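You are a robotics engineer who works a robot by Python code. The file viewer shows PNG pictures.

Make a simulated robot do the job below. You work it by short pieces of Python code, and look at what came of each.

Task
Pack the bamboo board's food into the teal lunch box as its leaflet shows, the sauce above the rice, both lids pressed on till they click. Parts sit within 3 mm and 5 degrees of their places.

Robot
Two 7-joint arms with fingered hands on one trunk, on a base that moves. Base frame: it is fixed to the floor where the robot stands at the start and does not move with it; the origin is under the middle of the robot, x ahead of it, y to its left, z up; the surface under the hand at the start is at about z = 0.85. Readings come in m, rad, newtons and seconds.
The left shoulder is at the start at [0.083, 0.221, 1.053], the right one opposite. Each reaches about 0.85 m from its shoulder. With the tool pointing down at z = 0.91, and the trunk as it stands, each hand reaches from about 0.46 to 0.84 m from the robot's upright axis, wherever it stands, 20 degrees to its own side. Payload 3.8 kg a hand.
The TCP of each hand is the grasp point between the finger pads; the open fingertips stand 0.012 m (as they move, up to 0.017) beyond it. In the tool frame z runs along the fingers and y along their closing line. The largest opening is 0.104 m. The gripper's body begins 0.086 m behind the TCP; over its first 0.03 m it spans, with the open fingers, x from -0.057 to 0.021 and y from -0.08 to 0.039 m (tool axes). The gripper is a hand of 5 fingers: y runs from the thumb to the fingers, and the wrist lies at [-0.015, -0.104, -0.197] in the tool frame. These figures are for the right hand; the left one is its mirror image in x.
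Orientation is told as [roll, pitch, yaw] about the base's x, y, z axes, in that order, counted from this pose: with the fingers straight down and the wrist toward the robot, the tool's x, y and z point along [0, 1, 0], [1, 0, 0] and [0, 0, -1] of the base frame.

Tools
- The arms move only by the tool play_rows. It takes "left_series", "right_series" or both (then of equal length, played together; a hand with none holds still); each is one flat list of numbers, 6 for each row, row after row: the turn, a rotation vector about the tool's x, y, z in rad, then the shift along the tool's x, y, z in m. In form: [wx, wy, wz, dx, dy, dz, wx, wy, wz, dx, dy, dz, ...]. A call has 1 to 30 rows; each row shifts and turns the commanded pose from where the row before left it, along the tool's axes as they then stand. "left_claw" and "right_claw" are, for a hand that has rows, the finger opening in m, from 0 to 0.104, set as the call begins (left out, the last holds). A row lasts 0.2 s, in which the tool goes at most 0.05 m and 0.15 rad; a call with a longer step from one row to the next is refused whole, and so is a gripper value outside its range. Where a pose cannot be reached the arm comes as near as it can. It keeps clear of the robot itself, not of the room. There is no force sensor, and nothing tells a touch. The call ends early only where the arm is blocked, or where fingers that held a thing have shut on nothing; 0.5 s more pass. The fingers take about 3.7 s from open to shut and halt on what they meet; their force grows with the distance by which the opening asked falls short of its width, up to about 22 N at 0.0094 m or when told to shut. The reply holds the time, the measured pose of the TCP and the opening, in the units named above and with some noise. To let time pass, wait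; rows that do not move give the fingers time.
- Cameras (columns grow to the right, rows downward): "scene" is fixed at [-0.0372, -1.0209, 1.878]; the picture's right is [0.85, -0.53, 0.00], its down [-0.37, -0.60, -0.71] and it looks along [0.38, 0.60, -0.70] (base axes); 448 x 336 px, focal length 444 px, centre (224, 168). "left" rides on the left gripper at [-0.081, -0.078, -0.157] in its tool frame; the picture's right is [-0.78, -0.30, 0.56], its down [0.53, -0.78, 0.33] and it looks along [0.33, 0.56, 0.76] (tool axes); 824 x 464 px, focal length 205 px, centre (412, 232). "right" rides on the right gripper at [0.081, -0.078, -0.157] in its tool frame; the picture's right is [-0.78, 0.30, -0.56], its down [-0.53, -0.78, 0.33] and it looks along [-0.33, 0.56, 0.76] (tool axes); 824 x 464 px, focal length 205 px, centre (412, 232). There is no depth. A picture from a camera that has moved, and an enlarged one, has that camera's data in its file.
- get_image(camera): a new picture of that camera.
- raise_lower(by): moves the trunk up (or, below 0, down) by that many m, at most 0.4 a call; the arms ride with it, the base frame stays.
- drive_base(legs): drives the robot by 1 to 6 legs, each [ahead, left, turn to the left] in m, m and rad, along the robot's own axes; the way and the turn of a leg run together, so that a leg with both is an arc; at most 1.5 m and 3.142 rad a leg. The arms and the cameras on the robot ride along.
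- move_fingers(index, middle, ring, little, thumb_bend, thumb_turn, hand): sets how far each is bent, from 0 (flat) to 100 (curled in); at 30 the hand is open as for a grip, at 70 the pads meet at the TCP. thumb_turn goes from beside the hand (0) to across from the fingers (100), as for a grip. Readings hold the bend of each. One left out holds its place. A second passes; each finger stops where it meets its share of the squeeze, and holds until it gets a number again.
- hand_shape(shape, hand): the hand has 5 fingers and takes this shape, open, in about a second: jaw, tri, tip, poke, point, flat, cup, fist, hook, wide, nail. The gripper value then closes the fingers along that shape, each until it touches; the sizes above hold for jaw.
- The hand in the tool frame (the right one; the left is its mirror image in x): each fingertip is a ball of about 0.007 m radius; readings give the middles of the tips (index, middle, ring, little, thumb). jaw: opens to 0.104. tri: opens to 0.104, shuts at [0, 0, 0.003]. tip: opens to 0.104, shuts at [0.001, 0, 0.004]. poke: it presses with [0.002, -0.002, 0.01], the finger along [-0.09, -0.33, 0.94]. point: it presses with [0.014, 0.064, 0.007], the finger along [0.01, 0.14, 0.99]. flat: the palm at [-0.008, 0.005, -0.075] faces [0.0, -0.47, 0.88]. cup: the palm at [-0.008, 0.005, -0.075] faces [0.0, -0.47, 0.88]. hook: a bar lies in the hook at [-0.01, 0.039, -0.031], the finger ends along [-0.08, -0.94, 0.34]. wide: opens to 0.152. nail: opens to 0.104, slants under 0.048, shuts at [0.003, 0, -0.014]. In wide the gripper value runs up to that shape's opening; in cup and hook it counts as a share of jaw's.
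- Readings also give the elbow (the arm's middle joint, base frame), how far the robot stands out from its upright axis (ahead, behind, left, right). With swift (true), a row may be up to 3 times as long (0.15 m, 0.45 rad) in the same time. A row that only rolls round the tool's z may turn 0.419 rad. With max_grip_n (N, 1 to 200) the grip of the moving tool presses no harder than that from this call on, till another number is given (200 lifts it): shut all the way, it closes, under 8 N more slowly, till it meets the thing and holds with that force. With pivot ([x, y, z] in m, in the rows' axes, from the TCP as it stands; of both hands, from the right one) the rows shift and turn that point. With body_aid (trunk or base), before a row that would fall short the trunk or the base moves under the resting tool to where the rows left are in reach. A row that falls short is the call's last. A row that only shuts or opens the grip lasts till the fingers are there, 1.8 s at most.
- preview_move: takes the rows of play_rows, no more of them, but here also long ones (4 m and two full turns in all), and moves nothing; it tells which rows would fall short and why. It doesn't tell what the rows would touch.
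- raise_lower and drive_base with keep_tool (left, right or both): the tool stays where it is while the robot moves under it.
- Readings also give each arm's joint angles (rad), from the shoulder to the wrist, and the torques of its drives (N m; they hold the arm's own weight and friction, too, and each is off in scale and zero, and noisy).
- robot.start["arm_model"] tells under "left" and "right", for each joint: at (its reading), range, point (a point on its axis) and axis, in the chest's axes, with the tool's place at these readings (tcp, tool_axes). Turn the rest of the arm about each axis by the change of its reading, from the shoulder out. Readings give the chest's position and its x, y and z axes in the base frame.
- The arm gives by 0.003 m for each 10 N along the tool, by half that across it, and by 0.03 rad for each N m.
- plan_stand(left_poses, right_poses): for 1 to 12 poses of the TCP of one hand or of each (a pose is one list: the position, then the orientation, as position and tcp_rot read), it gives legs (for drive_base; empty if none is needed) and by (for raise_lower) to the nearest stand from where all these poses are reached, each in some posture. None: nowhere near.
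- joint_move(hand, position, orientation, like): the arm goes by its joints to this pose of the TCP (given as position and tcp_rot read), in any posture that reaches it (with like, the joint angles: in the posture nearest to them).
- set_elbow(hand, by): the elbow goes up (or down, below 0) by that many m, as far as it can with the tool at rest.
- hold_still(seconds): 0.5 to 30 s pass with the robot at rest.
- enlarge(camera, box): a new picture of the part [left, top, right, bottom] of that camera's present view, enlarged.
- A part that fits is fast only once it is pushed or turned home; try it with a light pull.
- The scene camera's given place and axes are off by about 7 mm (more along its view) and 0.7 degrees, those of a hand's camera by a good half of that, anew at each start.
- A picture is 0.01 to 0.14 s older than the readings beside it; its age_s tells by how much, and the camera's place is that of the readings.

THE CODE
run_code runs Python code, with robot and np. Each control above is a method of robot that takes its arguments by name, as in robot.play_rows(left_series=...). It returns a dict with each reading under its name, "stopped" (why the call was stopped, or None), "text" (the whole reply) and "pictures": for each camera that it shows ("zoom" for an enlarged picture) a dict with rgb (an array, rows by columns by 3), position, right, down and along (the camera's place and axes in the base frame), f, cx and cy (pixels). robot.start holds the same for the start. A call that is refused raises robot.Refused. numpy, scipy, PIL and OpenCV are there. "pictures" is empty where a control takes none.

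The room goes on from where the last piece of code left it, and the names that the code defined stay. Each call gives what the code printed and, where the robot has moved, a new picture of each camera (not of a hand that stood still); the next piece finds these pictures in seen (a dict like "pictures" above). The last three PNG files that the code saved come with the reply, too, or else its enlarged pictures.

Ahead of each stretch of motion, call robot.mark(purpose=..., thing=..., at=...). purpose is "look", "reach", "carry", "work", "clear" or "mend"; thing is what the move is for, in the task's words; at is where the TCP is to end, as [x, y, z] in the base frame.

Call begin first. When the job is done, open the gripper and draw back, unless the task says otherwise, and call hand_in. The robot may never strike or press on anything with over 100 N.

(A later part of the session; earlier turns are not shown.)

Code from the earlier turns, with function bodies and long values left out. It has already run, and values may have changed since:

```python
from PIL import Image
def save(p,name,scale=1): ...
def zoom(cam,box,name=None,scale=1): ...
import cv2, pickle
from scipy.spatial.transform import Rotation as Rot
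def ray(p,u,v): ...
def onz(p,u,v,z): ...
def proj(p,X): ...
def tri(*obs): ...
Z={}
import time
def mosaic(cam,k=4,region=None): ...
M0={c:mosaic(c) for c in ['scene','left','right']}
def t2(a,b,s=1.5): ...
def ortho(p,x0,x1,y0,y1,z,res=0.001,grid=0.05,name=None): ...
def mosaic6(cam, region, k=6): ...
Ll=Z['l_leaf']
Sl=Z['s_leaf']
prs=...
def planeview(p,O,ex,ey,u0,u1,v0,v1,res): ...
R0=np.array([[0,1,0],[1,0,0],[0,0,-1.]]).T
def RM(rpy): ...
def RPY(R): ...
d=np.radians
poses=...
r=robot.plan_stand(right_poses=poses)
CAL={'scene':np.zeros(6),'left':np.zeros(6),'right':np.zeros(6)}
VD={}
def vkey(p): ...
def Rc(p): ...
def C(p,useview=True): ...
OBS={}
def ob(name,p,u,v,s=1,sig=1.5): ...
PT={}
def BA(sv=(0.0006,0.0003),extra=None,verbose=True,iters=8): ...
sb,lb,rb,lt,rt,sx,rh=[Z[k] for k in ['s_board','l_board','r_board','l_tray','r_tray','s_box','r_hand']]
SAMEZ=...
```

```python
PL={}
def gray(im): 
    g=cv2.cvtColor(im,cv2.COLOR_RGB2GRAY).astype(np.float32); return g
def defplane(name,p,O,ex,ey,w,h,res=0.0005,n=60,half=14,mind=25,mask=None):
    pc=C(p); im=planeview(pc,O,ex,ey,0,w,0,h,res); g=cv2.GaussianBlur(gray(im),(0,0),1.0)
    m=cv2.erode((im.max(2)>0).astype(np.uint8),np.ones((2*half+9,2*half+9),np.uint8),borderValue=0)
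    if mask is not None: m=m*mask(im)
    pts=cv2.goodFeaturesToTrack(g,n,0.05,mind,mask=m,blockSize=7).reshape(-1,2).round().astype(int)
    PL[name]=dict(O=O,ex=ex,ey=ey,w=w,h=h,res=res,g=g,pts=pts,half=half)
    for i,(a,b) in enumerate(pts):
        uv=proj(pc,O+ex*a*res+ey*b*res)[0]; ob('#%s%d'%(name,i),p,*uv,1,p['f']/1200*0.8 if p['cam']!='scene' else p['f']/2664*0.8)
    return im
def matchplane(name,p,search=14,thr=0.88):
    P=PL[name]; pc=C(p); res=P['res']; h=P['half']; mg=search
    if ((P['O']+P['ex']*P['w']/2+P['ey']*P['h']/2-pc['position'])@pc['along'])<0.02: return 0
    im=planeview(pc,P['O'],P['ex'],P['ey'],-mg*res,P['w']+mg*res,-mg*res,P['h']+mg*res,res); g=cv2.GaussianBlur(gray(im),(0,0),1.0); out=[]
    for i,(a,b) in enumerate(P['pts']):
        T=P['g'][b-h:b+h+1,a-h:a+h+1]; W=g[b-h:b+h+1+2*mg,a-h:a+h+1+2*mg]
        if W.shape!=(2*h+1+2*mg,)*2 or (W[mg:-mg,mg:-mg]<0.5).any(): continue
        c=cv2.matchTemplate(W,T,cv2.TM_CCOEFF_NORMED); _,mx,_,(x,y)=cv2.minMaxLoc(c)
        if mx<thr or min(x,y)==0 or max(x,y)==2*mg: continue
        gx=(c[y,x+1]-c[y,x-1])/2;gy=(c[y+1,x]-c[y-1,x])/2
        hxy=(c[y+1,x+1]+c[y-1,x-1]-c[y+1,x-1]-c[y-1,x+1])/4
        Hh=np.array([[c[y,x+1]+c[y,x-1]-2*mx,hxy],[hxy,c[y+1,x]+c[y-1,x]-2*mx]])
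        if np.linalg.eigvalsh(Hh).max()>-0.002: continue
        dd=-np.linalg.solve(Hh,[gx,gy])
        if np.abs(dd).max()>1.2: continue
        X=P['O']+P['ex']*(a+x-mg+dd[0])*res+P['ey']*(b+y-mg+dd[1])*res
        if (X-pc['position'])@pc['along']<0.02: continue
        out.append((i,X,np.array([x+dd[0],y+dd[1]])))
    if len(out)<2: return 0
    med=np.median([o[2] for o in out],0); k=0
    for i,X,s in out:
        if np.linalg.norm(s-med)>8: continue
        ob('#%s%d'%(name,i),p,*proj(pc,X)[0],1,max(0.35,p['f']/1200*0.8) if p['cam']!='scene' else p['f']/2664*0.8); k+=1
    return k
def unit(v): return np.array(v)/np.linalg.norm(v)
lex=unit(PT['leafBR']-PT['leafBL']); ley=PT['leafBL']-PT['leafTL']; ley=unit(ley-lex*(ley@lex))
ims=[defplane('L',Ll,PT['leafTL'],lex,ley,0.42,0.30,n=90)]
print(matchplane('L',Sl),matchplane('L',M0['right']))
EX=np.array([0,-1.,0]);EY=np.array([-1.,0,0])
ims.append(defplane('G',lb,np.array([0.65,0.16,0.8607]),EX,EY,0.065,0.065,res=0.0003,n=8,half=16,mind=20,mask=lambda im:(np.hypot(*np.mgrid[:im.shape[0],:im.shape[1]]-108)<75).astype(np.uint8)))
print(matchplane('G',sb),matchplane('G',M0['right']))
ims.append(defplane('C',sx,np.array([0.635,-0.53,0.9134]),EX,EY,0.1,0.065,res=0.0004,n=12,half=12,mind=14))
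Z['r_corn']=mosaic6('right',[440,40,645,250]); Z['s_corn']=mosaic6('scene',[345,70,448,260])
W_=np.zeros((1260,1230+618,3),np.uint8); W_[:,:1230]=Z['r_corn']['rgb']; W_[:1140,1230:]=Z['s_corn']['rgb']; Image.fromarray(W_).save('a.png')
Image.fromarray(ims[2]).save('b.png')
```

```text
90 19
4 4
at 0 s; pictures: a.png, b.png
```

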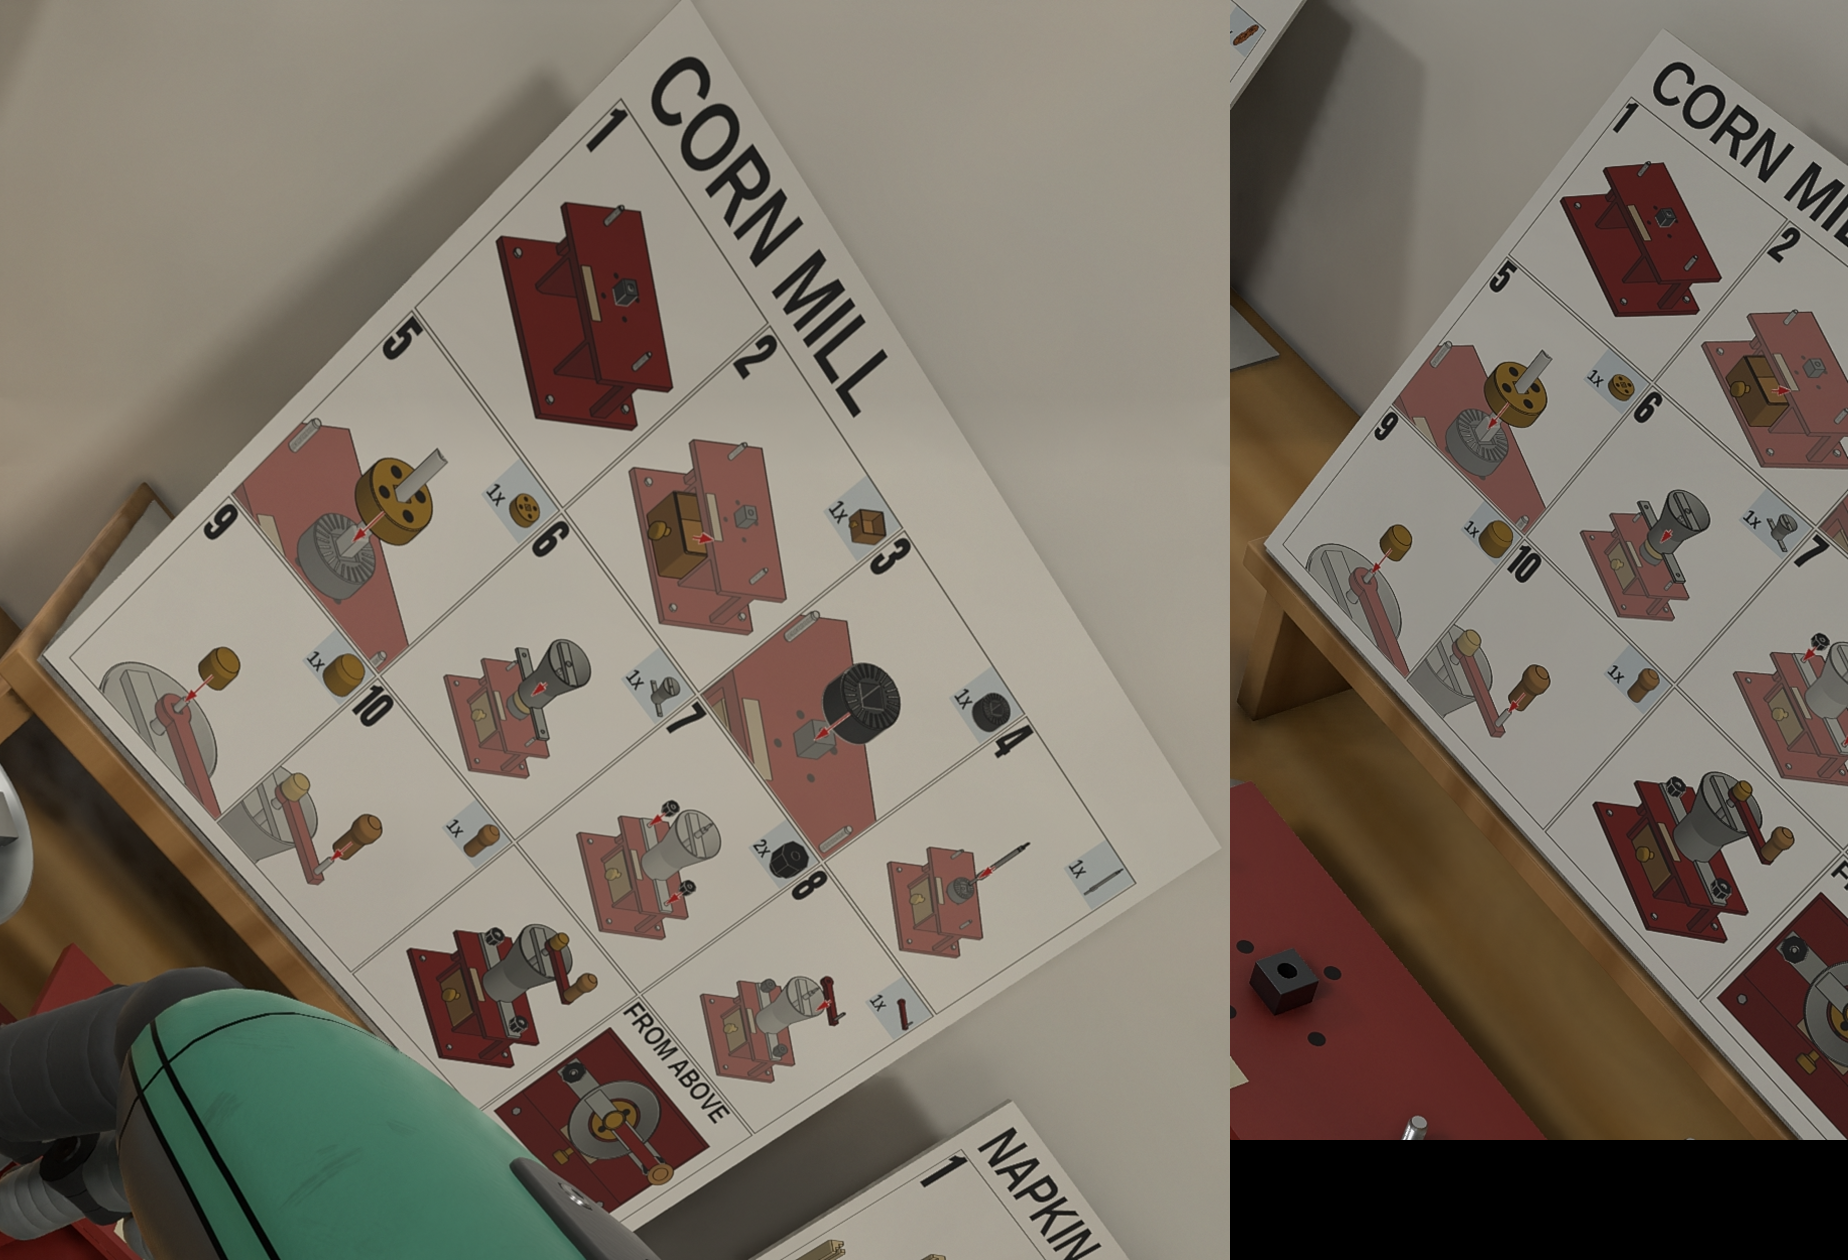

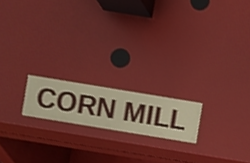

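```python
rc,sc=Z['r_corn'],Z['s_corn']
def T(*obs): return tri(*[(C(o[0]),o[1]/(o[3] if len(o)>3 else 1),o[2]/(o[3] if len(o)>3 else 1)) for o in obs])
cTL=T((rc,622,99),(sc,1631-1230,97)); cBL=T((rc,69,658),(sc,1283-1230,544)); cBR=T((rc,483,1110),(sc,1700-1230,999)); print(cTL,cBL,cBR)
cex=unit(cBR[0]-cBL[0]); cey=cBL[0]-cTL[0]; cey=unit(cey-cex*(cey@cex))
defplane('M',rc,cTL[0]-0.03*cey-0.005*cex,cex,cey,0.45,0.32,n=90)
print(matchplane('M',sc),matchplane('M',M0['left']))
BA()
for n in ['tFL','tFR','tNR','tNL','bFL','bNR','glid','divF','lidFR','lidNR','g+x','redT']: print(n,PT[n])
zb=PT['bFL'][2]
bc=np.array([onz(C(sx),*uv,zb) for uv in [(459,527),(674,852),(418,954),(224,609)]]); print(bc,[np.linalg.norm(bc[i]-bc[i-1]) for i in range(4)],bc.mean(0), np.degrees(np.arctan2(*(bc[0]-bc[1])[:2])))
ortho(C(sx),0.35,0.56,-0.70,-0.44,zb,res=0.00025,grid=0.01,name='a.png')
ortho(C(lb),0.66,0.88,-0.18,0.30,0.865,res=0.00033,grid=0.02,name='b.png')
ortho(C(sb),0.66,0.88,-0.18,0.30,0.865,res=0.00033,grid=0.02,name='c.png');
```

```text
(array([ 0.9243, -0.4256,  1.1983]), [0.0001, 0.0001]) (array([ 0.7956, -0.4042,  0.9691]), [0.0003, 0.0003]) (array([ 0.7461, -0.7042,  0.972 ]), [0.0008, 0.0008])
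51 0
scene [ 9.8 -5.2 -2.2 -1.9  3.5 -0.6] sd [2.5 2.7 3.2 3.4 3.4 8.1]
left [ 1.1  4.7 -0.3  0.9  0.7  0.4] sd [3.1 2.7 3.1 2.5 2.2 2.3]
right [ 0.5 -1.4 -1.4  1.1 -2.2 -0.7] sd [3.  2.8 2.7 2.1 2.1 2. ]
obs 391 views 2 median 0.05 view rms [0.01 0.05 0.01 0.01 0.02 0.01] bad []
tFL [ 0.6117 -0.0189  0.8976]
tFR [ 0.5869 -0.196   0.8976]
tNR [ 0.4699 -0.1797  0.8977]
tNL [ 0.494  -0.0027  0.8976]
bFL [ 0.5166 -0.4971  0.8918]
bNR [ 0.3714 -0.6541  0.8918]
glid [ 0.77   -0.1335  0.8657]
divF [0.8384 0.2443 0.8895]
lidFR [0.6345 0.1845 0.854 ]
lidNR [0.5191 0.2144 0.854 ]
g+x [0.6331 0.1208 0.8617]
redT [ 0.7166 -0.4818  0.9128]
[[ 0.5167 -0.4968  0.8918]
 [ 0.4882 -0.6739  0.8918]
 [ 0.3707 -0.6544  0.8918]
 [ 0.3999 -0.4772  0.8918]] [np.float64(0.11849254456650164), np.float64(0.17939097728461706), np.float64(0.11916360433429218), np.float64(0.17960586897104394)] [ 0.4439 -0.5756  0.8918] 9.137528588669564
at 0 s; pictures: a.png, b.png, c.png
```

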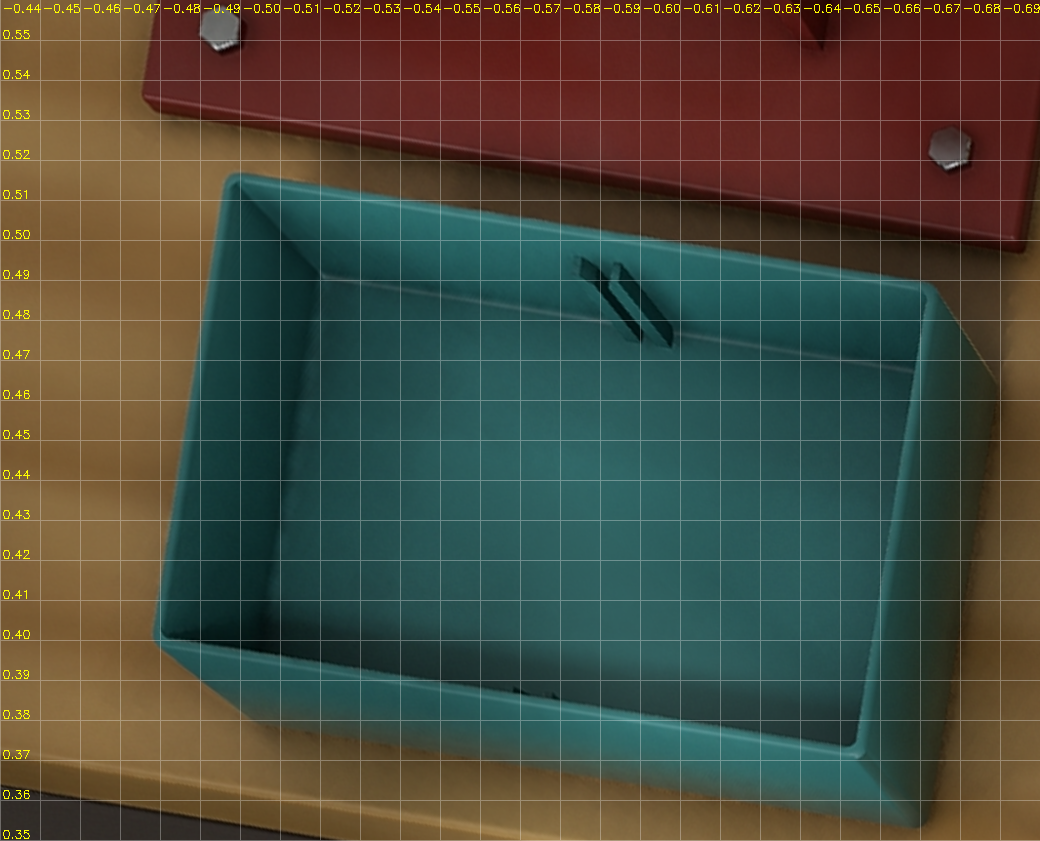

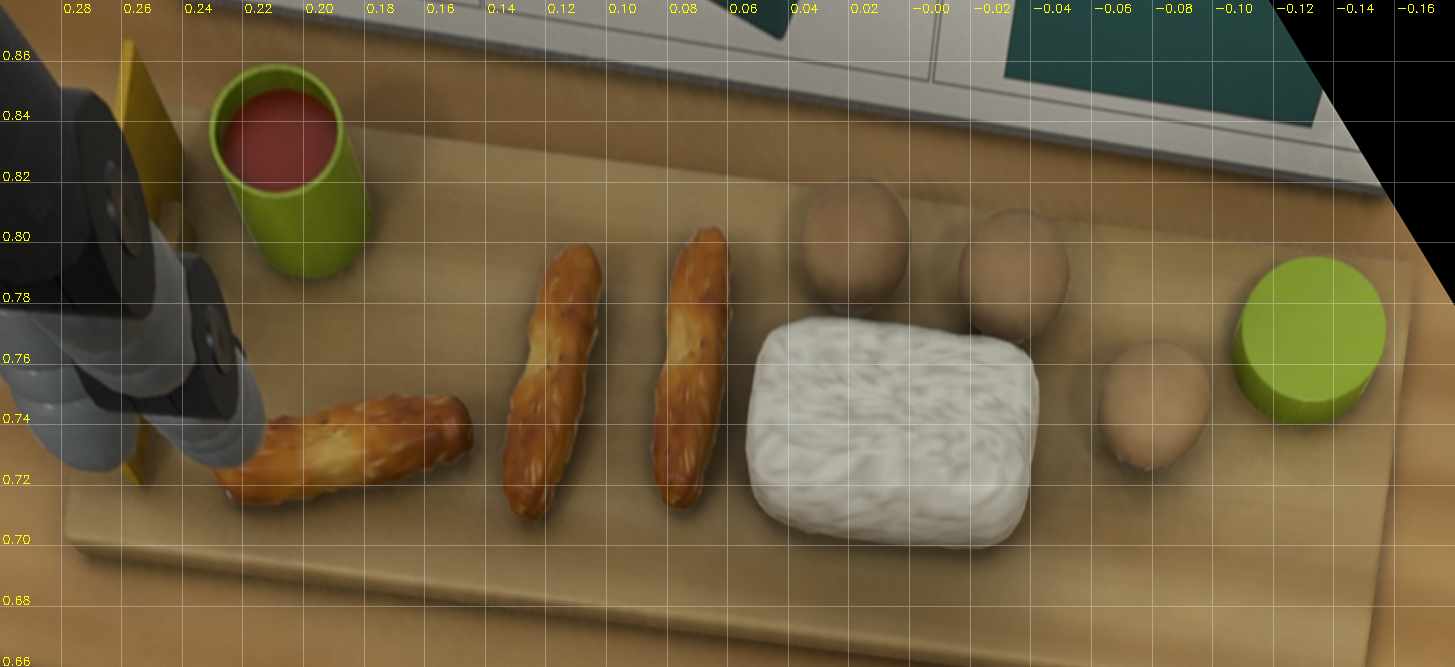

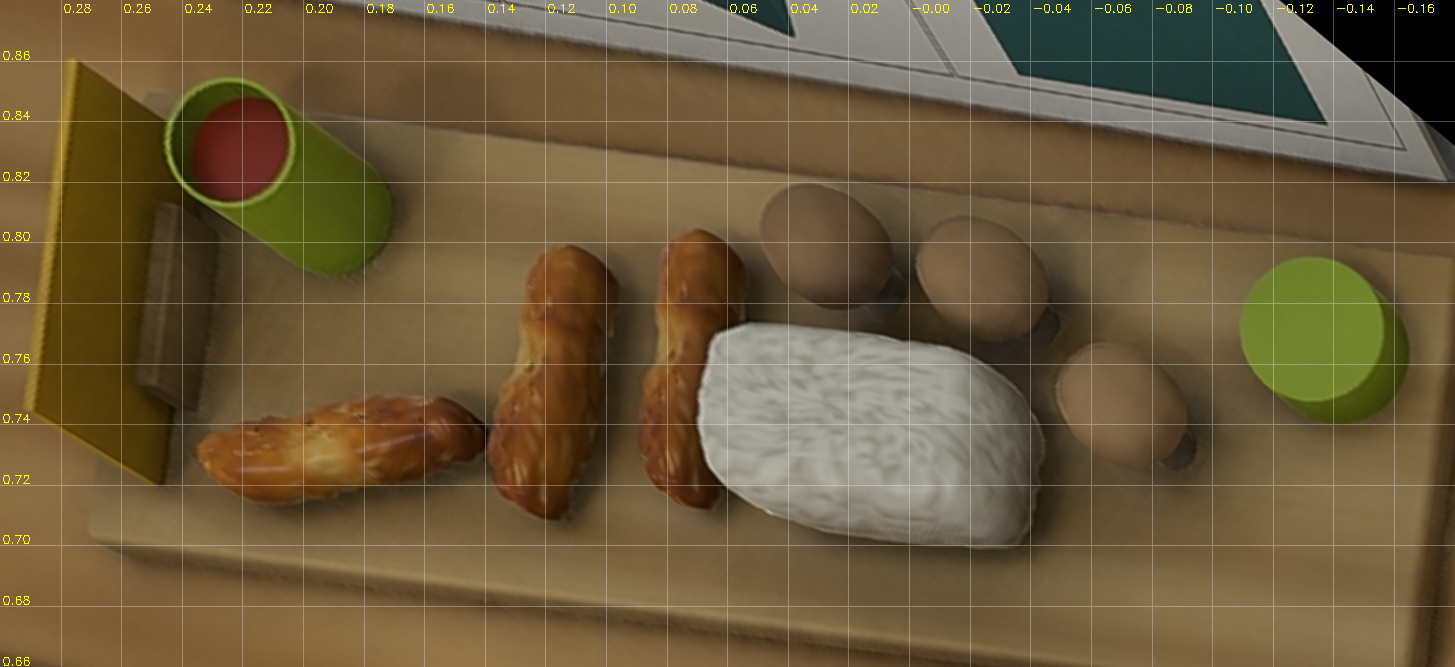

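```python
def draw(p,lines,name=None,scale=1,crop=None,col=(255,0,0),pts=None,gain=1):
    pc=C(p); im=np.clip(p['rgb'].astype(np.float32)*gain,0,255).astype(np.uint8)
    if scale!=1: im=cv2.resize(im,None,fx=scale,fy=scale,interpolation=cv2.INTER_CUBIC)
    im=np.ascontiguousarray(im)
    cols=[col,(255,255,0),(0,255,255),(255,0,255),(0,255,0),(255,128,0)]
    for i,Ls in enumerate(lines):
        for Ln in (Ls if isinstance(Ls,list) else [Ls]):
            Ln=np.asarray(Ln); ok=(Ln-pc['position'])@pc['along']>0.02
            if ok.sum()<2: continue
            uv=np.clip(proj(pc,Ln[ok])*scale-0.5,-1e5,1e5)
            cv2.polylines(im,[(uv*16).round().astype(np.int32)],False,cols[i%6],1,cv2.LINE_AA,4)
    if crop is not None: im=im[max(0,int(crop[1]*scale)):int(crop[3]*scale),max(0,int(crop[0]*scale)):int(crop[2]*scale)]
    if name: Image.fromarray(im).save(name)
    return im
def circ(c,r,n=60,R=np.eye(3)):
    a=np.linspace(0,2*np.pi,n); return np.array(c)+np.stack([r*np.cos(a),r*np.sin(a),0*a],1)@R.T
def rect(c,yaw,lx,ly):
    R=Rot.from_euler('z',yaw).as_matrix() if np.isscalar(yaw) else yaw
    return np.array(c)+np.array([[lx,ly,0],[lx,-ly,0],[-lx,-ly,0],[-lx,ly,0],[lx,ly,0]])/2@R.T
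ms=C(M0['scene'])
print('leg',onz(ms,600/0.8,715/0.8,0),'pedal',onz(ms,550/0.8,600/0.8,0.03),'bin',onz(ms,630/0.8,622/0.8,0))
print('fridge',onz(ms,330/0.8,400/0.8,0),onz(ms,520/0.8,340/0.8,0),'cab',onz(ms,0,445/0.8,0))
Ls=[circ([0,0,0.25],0.3),rect([0,0,0.85],0,0.36,0.3),rect([0,0,0.55],0,0.36,0.3)]
draw(M0['scene'],Ls,'a.png',0.7)
draw(M0['left'],Ls,'b.png',0.4)
draw(M0['right'],Ls,'c.png',0.4);
```

```text
leg [0.5839 0.3643 0.    ] pedal [0.6227 0.6197 0.03  ] bin [0.7303 0.5224 0.    ]
fridge [0.5034 1.4102 0.    ] [0.9375 1.3896 0.    ] cab [-0.1202  1.6267  0.    ]
at 0 s; pictures: a.png, b.png, c.png
```

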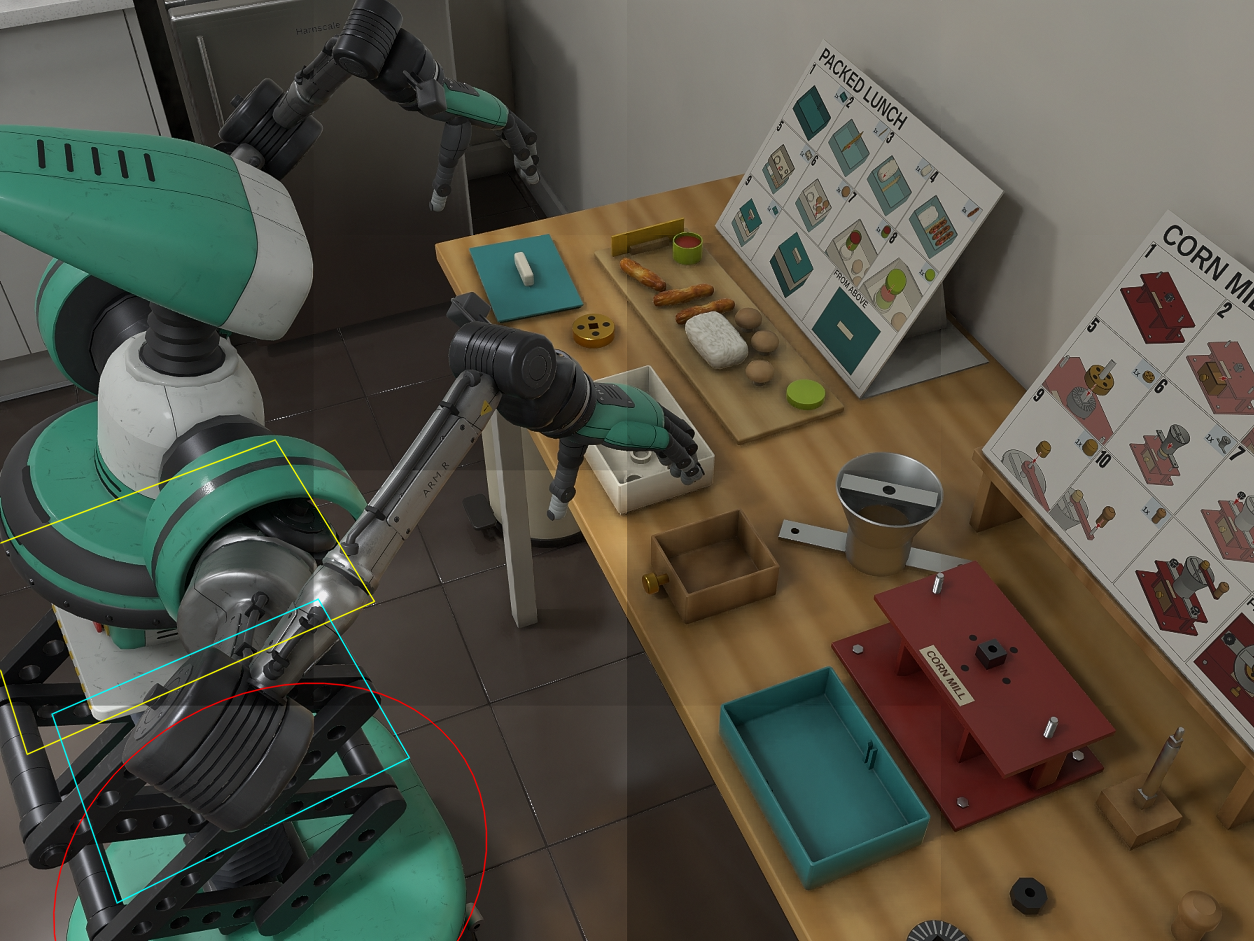

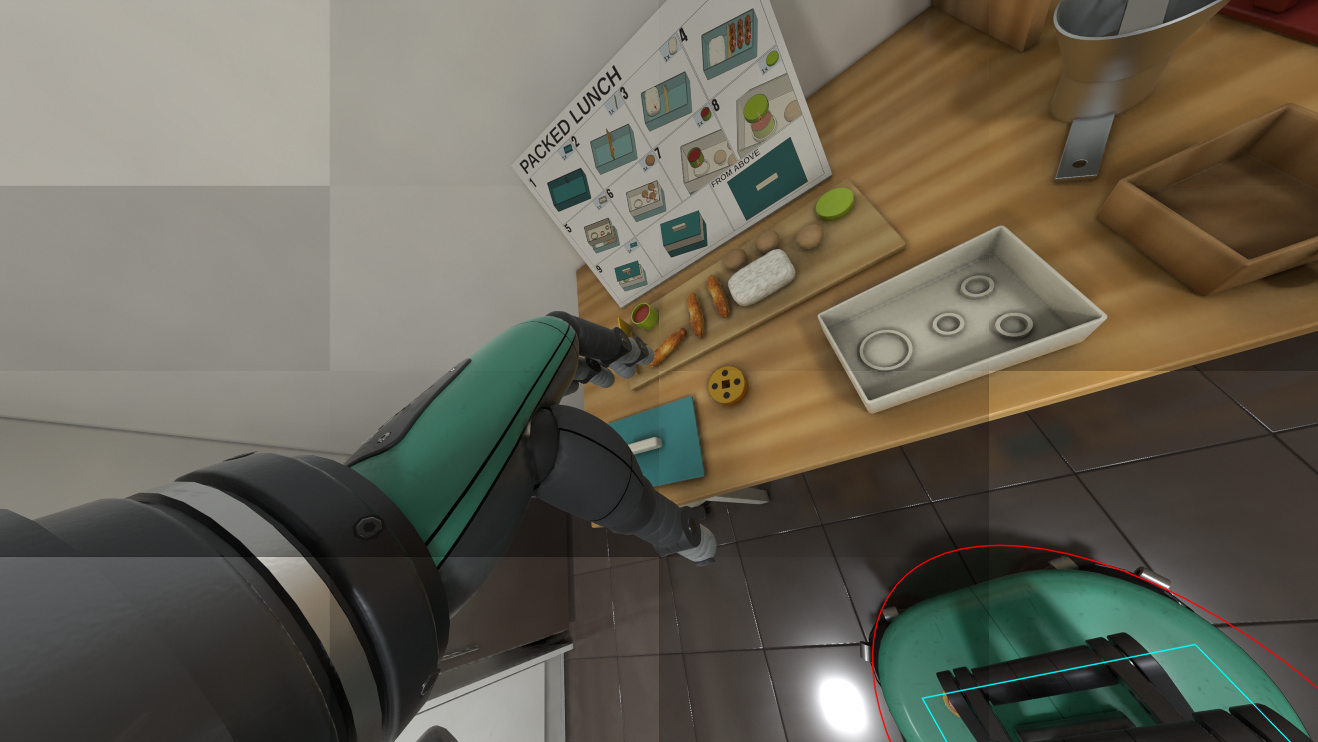

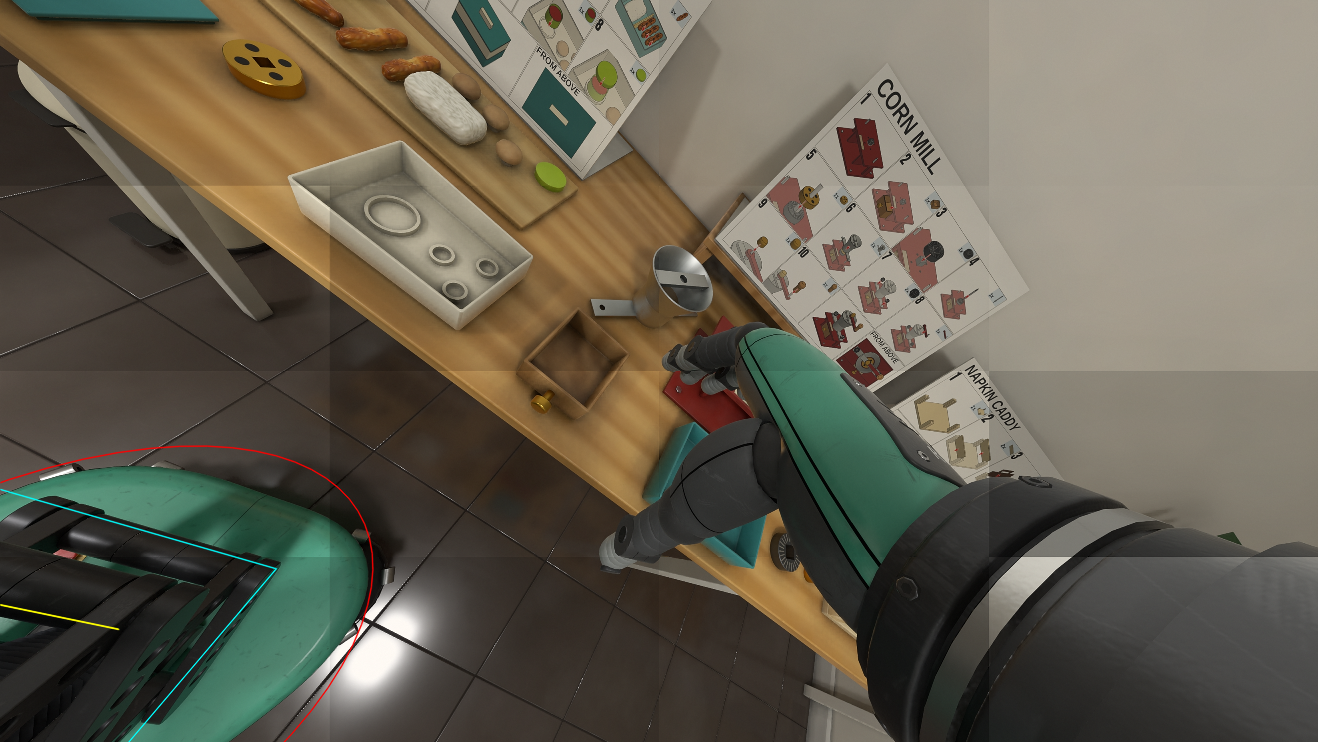

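```python
AM=robot.start['arm_model']
def rodr(a,t):
    K=np.array([[0,-a[2],a[1]],[a[2],0,-a[0]],[-a[1],a[0],0]]); return np.eye(3)+np.sin(t)*K+(1-np.cos(t))*K@K
AMn={h:dict(at=np.array(m['at']),rng=np.array(m['range']),pt=np.array(m['point']),ax=np.array([unit(a) for a in m['axis']]),tcp=np.array(m['tcp']),R=np.array(m['tool_axes']).T) for h,m in AM.items()}
def FK(h,q):
    m=AMn[h]; R=np.eye(3); t=np.zeros(3); P=[];A=[]
    for i in range(7):
        P.append(R@m['pt'][i]+t); A.append(R@m['ax'][i])
        Ri=rodr(m['ax'][i],q[i]-m['at'][i]); t=t+R@(m['pt'][i]-Ri@m['pt'][i]); R=R@Ri
    return R@m['tcp']+t,R@m['R'],np.array(P),np.array(A)
def IK(h,p,R,q0,chest,n=60,k0=0.15):
    cp,cR=chest; pt=cR.T@(np.array(p)-cp); Rt=cR.T@R; q=np.array(q0,float); lo,hi=AMn[h]['rng'].T
    for it in range(n):
        x,Rx,P,A=FK(h,q); e=np.concatenate([pt-x,0.3*Rot.from_matrix(Rt@Rx.T).as_rotvec()])
        J=np.vstack([np.cross(A,x-P).T,0.3*A.T]); Ji=J.T@np.linalg.inv(J@J.T+1e-4*np.eye(6))
        g=(np.exp(-(q-lo)/0.25)-np.exp(-(hi-q)/0.25))*(k0 if it<n-8 else 0)
        dq=Ji@e+(np.eye(7)-Ji@J)@g; s=np.abs(dq).max(); q=np.clip(q+dq*min(1,0.3/max(s,1e-9)),lo,hi)
    x,Rx,P,A=FK(h,q); err=np.linalg.norm(pt-x)+0.3*np.linalg.norm(Rot.from_matrix(Rt@Rx.T).as_rotvec())
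    return q,err,np.minimum(q-lo,hi-q).min(),cp+cR@P[3]
def chest_at(x,y,hd,dz,pitch=0.2582):
    Rz=Rot.from_euler('z',hd).as_matrix(); return np.array([x,y,dz])+Rz@[0.0456,0,1.0625],Rz@Rot.from_euler('y',pitch).as_matrix()
def Y(deg,pitch=0,roll=0): 
    # yaw about z; pitch about tool x, roll about tool y (degrees)
    return RM([0,0,np.radians(deg)])@Rot.from_euler('XY',[pitch,roll],degrees=True).as_matrix()
qR=np.array(robot.start['right_joint angles'])
seeds=[qR,np.array([1.5,0.8,-0.9,1.0,1.3,-1.0,1.0]),np.array([1.0,1.2,-0.3,1.2,1.0,-0.8,0.0]),np.array([1.2,0.5,0.0,0.8,0.0,-0.5,1.5])]
def best(h,p,R,ch,sd=None):
    o=[IK(h,p,R,s,ch) for s in (sd or seeds)]; o.sort(key=lambda t:(t[1]>0.001,-t[2] if t[1]<=0.001 else t[1])); return o[0]
TP={'div':([0.783,0.252,0.885],81),'divhi':([0.783,0.252,0.96],81),'cup':([0.813,0.2,0.875],30),'rice':([0.735,0.005,0.87],-5),'s3':([0.73,0.188,0.865],10),'lid':([0.6,0.285,0.865],-14),'box-99':([0.444,-0.576,0.865],-99),'box81':([0.435,-0.63,0.86],81),'top-9':([0.444,-0.576,0.95],-9),'tophi':([0.444,-0.576,1.02],-9),'tray':([0.54,-0.1,0.87],-8)}
t=time.time()
for st in [(0.17,0.0,0,0.1),(0.17,0.0,15,0.1),(0.17,0.0,15,0.2),(0.15,-0.05,25,0.15),(0.17,0.08,10,0.15)]:
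    ch=chest_at(st[0],st[1],d(st[2]),st[3]); print(st)
    for k,(p,yw) in TP.items():
        q,e,mg,el=best('right',p,Y(yw),ch); print('  ',k,q.round(2),'err %.3f mg %.2f'%(e,mg),el.round(2))
print(time.time()-t)
```

```text
(0.17, 0.0, 0, 0.1)
   div [ 1.61 -0.33 -1.32  0.44  1.61 -1.   -0.74] err 0.060 mg 0.07 [ 0.52 -0.1   1.1 ]
   divhi [ 1.74 -0.36 -1.25  0.43  1.62 -1.11 -0.69] err 0.043 mg 0.04 [ 0.52 -0.09  1.14]
   cup [ 1.62 -0.25 -1.47  0.74  0.99 -0.95  0.57] err 0.000 mg 0.15 [ 0.52 -0.12  1.1 ]
   rice [ 1.56  0.42 -1.52  1.75  0.67 -1.47  1.45] err 0.000 mg 0.54 [ 0.52 -0.31  1.08]
   s3 [ 1.57 -0.11 -1.54  1.24  0.69 -1.32  1.27] err 0.000 mg 0.29 [ 0.53 -0.16  1.08]
   lid [ 1.52 -0.4  -1.62  1.03  0.67 -1.72  1.82] err 0.158 mg 0.00 [ 0.5  -0.08  1.07]
   box-99 [ 1.04  2.1  -1.33  2.23  0.96 -1.28  2.18] err 0.000 mg 0.28 [ 0.17 -0.49  1.25]
   box81 [ 1.64  1.81 -1.76  1.15  2.31 -1.62 -2.19] err 0.000 mg 0.39 [ 0.21 -0.51  1.15]
   top-9 [-0.55  0.61  1.38  2.09  1.34 -1.48 -0.3 ] err 0.000 mg 0.42 [ 0.1  -0.41  0.99]
   tophi [-0.6   0.74  1.55  2.07  1.45 -1.59 -0.21] err 0.000 mg 0.41 [ 0.11 -0.44  1.02]
   tray [ 0.56  0.67 -0.89  2.51  0.08 -1.92  1.18] err 0.040 mg 0.00 [ 0.34 -0.38  0.93]
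(0.17, 0.0, 15, 0.1)
   div [ 1.56  0.09 -1.27  0.88  1.47 -1.02 -0.48] err 0.000 mg 0.49 [ 0.58 -0.12  1.08]
   divhi [ 1.68  0.1  -1.25  0.92  1.51 -1.12 -0.42] err 0.000 mg 0.51 [ 0.59 -0.12  1.12]
   cup [ 1.55  0.26 -1.39  1.24  0.83 -1.1   0.8 ] err 0.000 mg 0.66 [ 0.59 -0.16  1.08]
   rice [ 1.49  0.81 -1.46  2.01  0.66 -1.53  1.56] err 0.000 mg 0.47 [ 0.56 -0.32  1.08]
   s3 [ 1.56  0.28 -1.52  1.57  0.68 -1.43  1.42] err 0.000 mg 0.58 [ 0.59 -0.17  1.08]
   lid [ 1.73 -0.25 -1.75  1.3   0.96 -1.71  2.08] err 0.000 mg 0.15 [ 0.55 -0.02  1.12]
   box-99 [-0.58  0.32  1.21  2.25  0.31 -1.77  1.25] err 0.000 mg 0.24 [ 0.15 -0.36  0.97]
   box81 [ 1.68  2.11 -1.9   1.05  2.36 -1.66 -2.35] err 0.000 mg 0.34 [ 0.25 -0.48  1.16]
   top-9 [-0.64  0.34  1.69  2.01  1.4  -1.54 -0.47] err 0.000 mg 0.46 [ 0.14 -0.37  0.99]
   tophi [-0.73  0.46  1.85  1.99  1.51 -1.65 -0.37] err 0.000 mg 0.36 [ 0.14 -0.4   1.02]
   tray [ 0.05  0.97 -0.44  2.51  0.08 -1.86  1.34] err 0.204 mg 0.00 [ 0.36 -0.42  0.97]
(0.17, 0.0, 15, 0.2)
   div [ 1.43 -0.01 -1.31  0.66  1.51 -0.87 -0.67] err 0.000 mg 0.39 [ 0.56 -0.09  1.15]
   divhi [ 1.52  0.08 -1.27  0.85  1.46 -0.98 -0.52] err 0.000 mg 0.48 [ 0.58 -0.11  1.17]
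   cup [ 1.39  0.19 -1.42  1.08  0.7  -0.93  0.81] err 0.000 mg 0.59 [ 0.57 -0.15  1.13]
   rice [ 1.22  0.75 -1.42  1.87  0.42 -1.4   1.57] err 0.000 mg 0.60 [ 0.54 -0.31  1.12]
   s3 [ 1.33  0.24 -1.5   1.42  0.46 -1.3   1.41] err 0.000 mg 0.64 [ 0.57 -0.16  1.12]
   lid [ 1.34 -0.27 -1.65  1.13  0.52 -1.68  1.96] err 0.000 mg 0.13 [ 0.51 -0.03  1.12]
   box-99 [-0.53  0.22  1.    2.09  0.13 -1.53  1.3 ] err 0.000 mg 0.43 [ 0.15 -0.32  1.04]
   box81 [ 2.29  2.1  -2.29  0.83  2.06 -1.66 -2.41] err 0.000 mg 0.27 [ 0.27 -0.47  1.18]
   top-9 [-0.59  0.21  1.48  1.95  1.29 -1.35 -0.62] err 0.000 mg 0.56 [ 0.13 -0.33  1.06]
   tophi [-0.62  0.29  1.62  2.    1.36 -1.49 -0.51] err 0.000 mg 0.51 [ 0.14 -0.35  1.08]
   tray [ 0.3   1.1  -0.96  2.51 -0.07 -1.6   1.64] err 0.021 mg 0.00 [ 0.4  -0.43  1.1 ]
(0.15, -0.05, 25, 0.15)
   div [ 1.48  0.15 -1.21  0.75  1.43 -0.94 -0.54] err 0.000 mg 0.55 [ 0.58 -0.11  1.11]
   divhi [ 1.59  0.2  -1.2   0.86  1.44 -1.05 -0.43] err 0.000 mg 0.60 [ 0.59 -0.12  1.14]
   cup [ 1.47  0.33 -1.37  1.14  0.76 -1.02  0.85] err 0.000 mg 0.73 [ 0.59 -0.16  1.11]
   rice [ 1.34  0.88 -1.42  1.94  0.56 -1.5   1.64] err 0.000 mg 0.51 [ 0.58 -0.32  1.11]
   s3 [ 1.45  0.35 -1.48  1.46  0.58 -1.38  1.45] err 0.000 mg 0.63 [ 0.59 -0.17  1.1 ]
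   lid [ 1.56 -0.18 -1.68  1.11  0.77 -1.69  2.03] err 0.000 mg 0.22 [ 0.53 -0.03  1.12]
   box-99 [-0.6   0.06  1.2   2.27  0.19 -1.66  1.29] err 0.000 mg 0.25 [ 0.15 -0.34  1.  ]
   box81 [ 1.77  2.33 -2.07  1.15  2.34 -1.54 -2.36] err 0.000 mg 0.24 [ 0.25 -0.5   1.2 ]
   top-9 [-0.61  0.05  1.71  2.09  1.34 -1.47 -0.53] err 0.000 mg 0.43 [ 0.14 -0.35  1.02]
   tophi [-0.69  0.15  1.85  2.1   1.45 -1.59 -0.42] err 0.000 mg 0.41 [ 0.14 -0.38  1.04]
   tray [-0.18  0.64 -0.39  2.51 -0.26 -1.76  1.2 ] err 0.102 mg 0.00 [ 0.32 -0.4   0.97]
(0.17, 0.08, 10, 0.15)
   div [ 1.44  0.19 -1.26  1.    1.47 -0.99 -0.58] err 0.000 mg 0.59 [ 0.57 -0.1   1.1 ]
   divhi [ 1.55  0.22 -1.24  1.09  1.5  -1.09 -0.49] err 0.000 mg 0.62 [ 0.58 -0.11  1.13]
   cup [ 1.43  0.35 -1.38  1.33  0.78 -1.01  0.73] err 0.000 mg 0.75 [ 0.56 -0.15  1.1 ]
   rice [ 1.28  0.91 -1.36  2.01  0.53 -1.37  1.43] err 0.000 mg 0.51 [ 0.5 -0.3  1.1]
   s3 [ 1.4   0.4  -1.48  1.67  0.54 -1.35  1.34] err 0.000 mg 0.66 [ 0.56 -0.17  1.09]
   lid [ 1.59 -0.09 -1.77  1.54  0.78 -1.72  2.11] err 0.000 mg 0.29 [ 0.56 -0.02  1.13]
   box-99 [-0.43  0.46  1.09  1.92  0.23 -1.58  1.16] err 0.000 mg 0.43 [ 0.17 -0.3   1.  ]
   box81 [-0.06  1.41 -0.32  0.26  2.46 -1.83 -2.65] err 0.025 mg 0.18 [ 0.35 -0.4   1.14]
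   top-9 [-0.56  0.53  1.52  1.69  1.34 -1.45 -0.64] err 0.000 mg 0.56 [ 0.15 -0.32  1.04]
   tophi [-0.62  0.63  1.66  1.7   1.39 -1.57 -0.56] err 0.000 mg 0.44 [ 0.16 -0.35  1.06]
   tray [-0.51  0.96  0.02  2.51  0.06 -1.41  1.18] err 0.156 mg 0.00 [ 0.24 -0.38  1.06]
2.5478503704071045
at 0 s; pictures: none, as the robot has not moved
```

```python
def rows_of(p0,R0_,poses):
    out=[];p=np.array(p0,float);R=R0_
    for p1,R1 in poses:
        out+=list(Rot.from_matrix(R.T@R1).as_rotvec())+list(R.T@(np.array(p1)-p)); p=np.array(p1,float);R=R1
    return [float(x) for x in out]
LAST=dict(robot.start)
def pose(h='right',r=None):
    r=r or LAST; return np.array(r[h+'_position']),RM(r[h+'_tcp_rot'])
def prev_stand(st,poses):
    # preview as if the robot stood at st
    x0,y0,h0=LAST['robot x, y, heading']; dz0=LAST['chest position'][2]-1.0625
    Rz=Rot.from_euler('z',h0-d(st[2])).as_matrix()
    ps=[(Rz@(np.array(p)-[st[0],st[1],st[3]])+[x0,y0,dz0],Rz@R) for p,R in poses]
    return robot.preview_move(right_series=rows_of(*pose(),ps))
path=[([0.68,-0.1,1.05],Y(40)),([0.783,0.252,0.96],Y(81)),([0.783,0.252,0.885],Y(81)),([0.783,0.252,0.97],Y(81)),([0.74,0.0,1.02],Y(30)),([0.68,-0.25,1.05],Y(-15)),([0.57,-0.47,1.03],Y(-60)),([0.444,-0.576,0.96],Y(-99)),([0.444,-0.576,0.875],Y(-99)),([0.451,-0.53,0.865],Y(-99)),([0.432,-0.645,0.86],Y(-99))]
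for st in [(0.15,0.08,10,0.15),(0.13,0.1,10,0.1),(0.17,0.12,0,0.15),(0.12,0.05,20,0.15)]:
    r=prev_stand(st,path); print(st,r['text'])
print(r.keys())
```

```text
(0.15, 0.08, 10, 0.15) every row is in reach
right fingertips at the last pose, as now bent (base frame): [[0.14, -0.819, 0.708], [0.124, -0.814, 0.707], [0.108, -0.809, 0.711], [0.094, -0.802, 0.73], [0.172, -0.706, 0.709]]
(0.13, 0.1, 10, 0.1) every row is in reach
right fingertips at the last pose, as now bent (base frame): [[0.156, -0.842, 0.758], [0.14, -0.838, 0.757], [0.124, -0.832, 0.761], [0.11, -0.825, 0.78], [0.188, -0.729, 0.759]]
(0.17, 0.12, 0, 0.15) every row is in reach
right fingertips at the last pose, as now bent (base frame): [[0.26, -0.822, 0.708], [0.243, -0.821, 0.707], [0.226, -0.818, 0.711], [0.212, -0.814, 0.73], [0.272, -0.706, 0.709]]
(0.12, 0.05, 20, 0.15) every row is in reach
right fingertips at the last pose, as now bent (base frame): [[0.034, -0.813, 0.707], [0.019, -0.805, 0.706], [0.004, -0.797, 0.71], [-0.008, -0.788, 0.729], [0.085, -0.707, 0.709]]
dict_keys(['stopped', 'text', 'every row is in reach', 'right fingertips at the last pose, as now bent (base frame)', 'pictures'])
at 0 s; pictures: scene
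```

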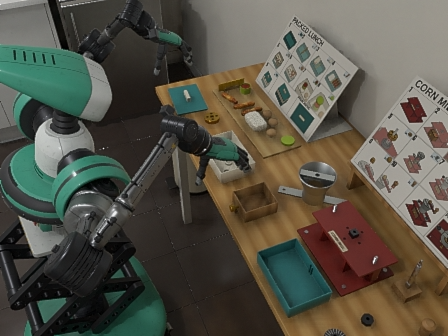

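```python
TP2={'div':([0.783,0.252,0.882],81),'cup':([0.813,0.2,0.875],20),'lid':([0.6,0.285,0.865],-14),'lidhi':([0.6,0.285,0.95],-14),'box':([0.432,-0.645,0.86],-99),'boxr':([0.451,-0.53,0.95],-99),'top':([0.444,-0.576,0.98],-9),'tray':([0.54,-0.1,0.875],-8),'trayhi':([0.55,-0.1,0.95],-8)}
res=[];t=time.time()
for y in [0.05,0.1,0.15,0.2,0.25]:
  for nx in [0.06,0.09,0.12,0.15]:
    x=(nx+0.162*y)/0.987
    for hd in [-10,0,10,20]:
      for dz in [0.12,0.2,0.28]:
        ch=chest_at(x,y,d(hd),dz); ms_=[]
        for k in ['div','tray','trayhi','lid','lidhi','box','boxr','top','cup']:
            p,yw=TP2[k]; q,e,mg,el=best('right',p,Y(yw),ch,seeds[1:3]); ms_.append(mg if e<0.001 else -e)
            if e>0.001: break
        if min(ms_)>0: res.append((min(ms_),round(x,3),y,hd,dz,np.round(ms_,2)))
res.sort(key=lambda r:-r[0])
for r_ in res[:25]: print(r_[1:])
print(time.time()-t)
```

```text
(0.154, 0.2, 0, 0.28, array([0.25, 0.31, 0.14, 0.44, 0.32, 0.39, 0.8 , 0.28, 0.62]))
(0.085, 0.15, 20, 0.28, array([0.17, 0.3 , 0.12, 0.47, 0.35, 0.54, 0.58, 0.29, 0.9 ]))
(0.094, 0.2, 10, 0.2, array([0.54, 0.18, 0.07, 0.38, 0.35, 0.54, 0.59, 0.59, 0.86]))
(0.124, 0.2, 0, 0.2, array([0.26, 0.18, 0.07, 0.38, 0.36, 0.72, 0.73, 0.52, 0.63]))
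(0.154, 0.2, 10, 0.28, array([0.73, 0.25, 0.07, 0.41, 0.27, 0.16, 0.63, 0.45, 0.91]))
(0.185, 0.2, 0, 0.28, array([0.51, 0.25, 0.06, 0.43, 0.26, 0.57, 0.72, 0.34, 0.7 ]))
(0.163, 0.25, -10, 0.12, array([0.4 , 0.09, 0.06, 0.34, 0.41, 0.52, 0.78, 0.61, 0.63]))
(0.116, 0.15, 20, 0.28, array([0.74, 0.24, 0.05, 0.41, 0.3 , 0.57, 0.54, 0.23, 0.98]))
(0.132, 0.25, 0, 0.12, array([0.64, 0.08, 0.05, 0.34, 0.39, 0.37, 0.69, 0.46, 0.85]))
(0.177, 0.15, 0, 0.28, array([0.25, 0.23, 0.04, 0.35, 0.28, 0.99, 0.7 , 0.51, 0.53]))
(0.108, 0.1, 20, 0.28, array([0.34, 0.23, 0.04, 0.44, 0.33, 0.77, 0.5 , 0.15, 0.81]))
(0.146, 0.15, 10, 0.28, array([0.54, 0.23, 0.04, 0.41, 0.3 , 0.88, 0.59, 0.35, 0.75]))
(0.193, 0.25, -10, 0.2, array([0.46, 0.15, 0.04, 0.3 , 0.32, 0.25, 0.86, 0.45, 0.66]))
(0.154, 0.2, -10, 0.12, array([0.17, 0.05, 0.02, 0.33, 0.31, 0.95, 0.72, 0.69, 0.47]))
(0.094, 0.2, 20, 0.2, array([0.95, 0.13, 0.01, 0.34, 0.31, 0.27, 0.44, 0.44, 1.13]))
(0.185, 0.2, 10, 0.28, array([0.83, 0.2 , 0.  , 0.38, 0.22, 0.45, 0.59, 0.4 , 0.98]))
(0.094, 0.2, 10, 0.12, array([0.7 , 0.04, 0.  , 0.35, 0.38, 0.8 , 0.47, 0.56, 0.93]))
(0.124, 0.2, 0, 0.12, array([0.45, 0.03, 0.  , 0.35, 0.4 , 0.93, 0.63, 0.67, 0.69]))
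16.40136742591858
at 0 s; pictures: none, as the robot has not moved
```

```python
LOG=[]
def upd(r,show=True,h='right'):
    global LAST
    LAST={**LAST,**{k:v for k,v in r.items() if k!='pictures'}}; LOG.append({k:v for k,v in r.items() if k!='pictures'})
    if show:
        print('t',r.get('clock'),'stopped:',r['stopped'],'| pos',LAST[h+'_position'],'rpy',np.degrees(LAST[h+'_tcp_rot']).round(1),'w',LAST[h+'_gripper_width'])
        print('   q',LAST[h+'_joint angles'],'tau',LAST[h+'_joint torques'],'elbow',LAST[h+'_elbow'],'base',LAST['robot x, y, heading'],'chest',LAST['chest position'])
    return r
robot.mark(purpose='reach',thing='divider',at=[0.783,0.252,0.885])
r=upd(robot.raise_lower(by=0.17)); print(r['text'])
V={}
V['r1']=mosaic('right',region=(0,0,700,400)); V['r1']['cam']='right'
V['l1']=mosaic('left',region=(300,0,824,330)); V['l1']['cam']='left'
r=upd(robot.drive_base(legs=[[0.151,0.117,0.1745]])); print(r['text'])
save(V['r1'],'a.png',0.4)
```

```text
t 2.6 stopped: None | pos [0.3693, -0.3403, 1.262] rpy [0.  0.1 0. ] w 0.1038
   q [0.663, 1.775, 0.054, 2.14, 1.751, -1.473, 0.569] tau [7.17, 6.31, 5.45, -2.66, -0.27, 0.72, -0.05] elbow [0.0166, -0.5076, 1.3075] base [0.0015, 0.0006, 0.001] chest [-0.0132, 0.0001, 1.2419]
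clock: 2.6
left_position: [0.4766, 0.1162, 1.2925]
left_tcp_rot: [0.0, 0.005, 0.001]
left_gripper_width: 0.1039
left_shape: jaw
left_bend: [30.0, 30.0, 30.0, 30.0, 30.0, 97.0]
left_fingertips: [[-0.0061, 0.0578, 0.0028], [0.0112, 0.0586, 0.0042], [0.0281, 0.0597, 0.0004], [0.0426, 0.0572, -0.0186], [0.0, -0.0593, 0.0021]]
left_joint angles: [1.663, 0.557, -0.834, 1.78, 1.108, -2.005, 0.927]
left_joint torques: [17.42, -0.83, 7.27, -0.19, -0.78, 0.3, 0.07]
left_elbow: [0.2883, 0.3598, 1.2684]
right_position: [0.3693, -0.3403, 1.262]
right_tcp_rot: [0.0, 0.001, 0.0]
right_gripper_width: 0.1038
right_shape: jaw
right_bend: [30.0, 30.0, 30.0, 30.0, 30.0, 97.0]
right_fingertips: [[0.0062, 0.058, 0.0029], [-0.011, 0.0587, 0.004], [-0.0283, 0.0592, -0.0002], [-0.0426, 0.0569, -0.0183], [0.0, -0.0592, 0.0022]]
right_joint angles: [0.663, 1.775, 0.054, 2.14, 1.751, -1.473, 0.569]
right_joint torques: [7.17, 6.31, 5.45, -2.66, -0.27, 0.72, -0.05]
right_elbow: [0.0166, -0.5076, 1.3075]
trunk travel left (down, up): [-0.312, 0.144]
robot x, y, heading: [0.0015, 0.0006, 0.001]
stands out: [0.552, 0.316, 0.435, 0.58]
chest position: [-0.0132, 0.0001, 1.2419]
chest axes: [[0.9984, 0.0, -0.0566], [0.0, 1.0, 0.0], [0.0566, 0.0, 0.9984]]
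t 5.1 stopped: None | pos [0.563, -0.141, 1.264] rpy [ 0.  -0.2  9.8] w 0.1038
   q [0.661, 1.778, 0.058, 2.138, 1.754, -1.473, 0.567] tau [7.55, 6.08, 5.12, -2.61, -0.35, 0.63, 0.0] elbow [0.2431, -0.3634, 1.3072] base [0.1441, 0.1325, 0.172] chest [0.1264, 0.1277, 1.2421]
clock: 5.1
left_position: [0.5885, 0.3257, 1.2966]
left_tcp_rot: [0.001, 0.002, 0.172]
left_gripper_width: 0.1039
left_shape: jaw
left_bend: [30.0, 30.0, 30.0, 30.0, 30.0, 97.0]
left_fingertips: [[-0.0061, 0.0578, 0.0028], [0.0112, 0.0586, 0.0042], [0.0281, 0.0597, 0.0004], [0.0426, 0.0572, -0.0186], [0.0, -0.0593, 0.0021]]
left_joint angles: [1.667, 0.557, -0.833, 1.778, 1.11, -2.009, 0.925]
left_joint torques: [16.65, -0.63, 6.88, -0.17, -0.95, 0.39, 0.09]
left_elbow: [0.3605, 0.5298, 1.2705]
right_position: [0.563, -0.141, 1.264]
right_tcp_rot: [0.0, -0.003, 0.171]
right_gripper_width: 0.1038
right_shape: jaw
right_bend: [30.0, 30.0, 30.0, 30.0, 30.0, 97.0]
right_fingertips: [[0.0062, 0.058, 0.0029], [-0.011, 0.0587, 0.004], [-0.0283, 0.0592, -0.0002], [-0.0426, 0.0569, -0.0183], [0.0, -0.0592, 0.0022]]
right_joint angles: [0.661, 1.778, 0.058, 2.138, 1.754, -1.473, 0.567]
right_joint torques: [7.55, 6.08, 5.12, -2.61, -0.35, 0.63, 0.0]
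right_elbow: [0.2431, -0.3634, 1.3072]
trunk travel left (down, up): [-0.313, 0.144]
robot x, y, heading: [0.1441, 0.1325, 0.172]
stands out: [0.551, 0.36, 0.434, 0.58]
chest position: [0.1264, 0.1277, 1.2421]
chest axes: [[0.9838, 0.1704, -0.0556], [-0.1706, 0.9853, 0.0002], [0.0548, 0.0092, 0.9985]]
at 5 s; pictures: scene, right, left, a.png
```

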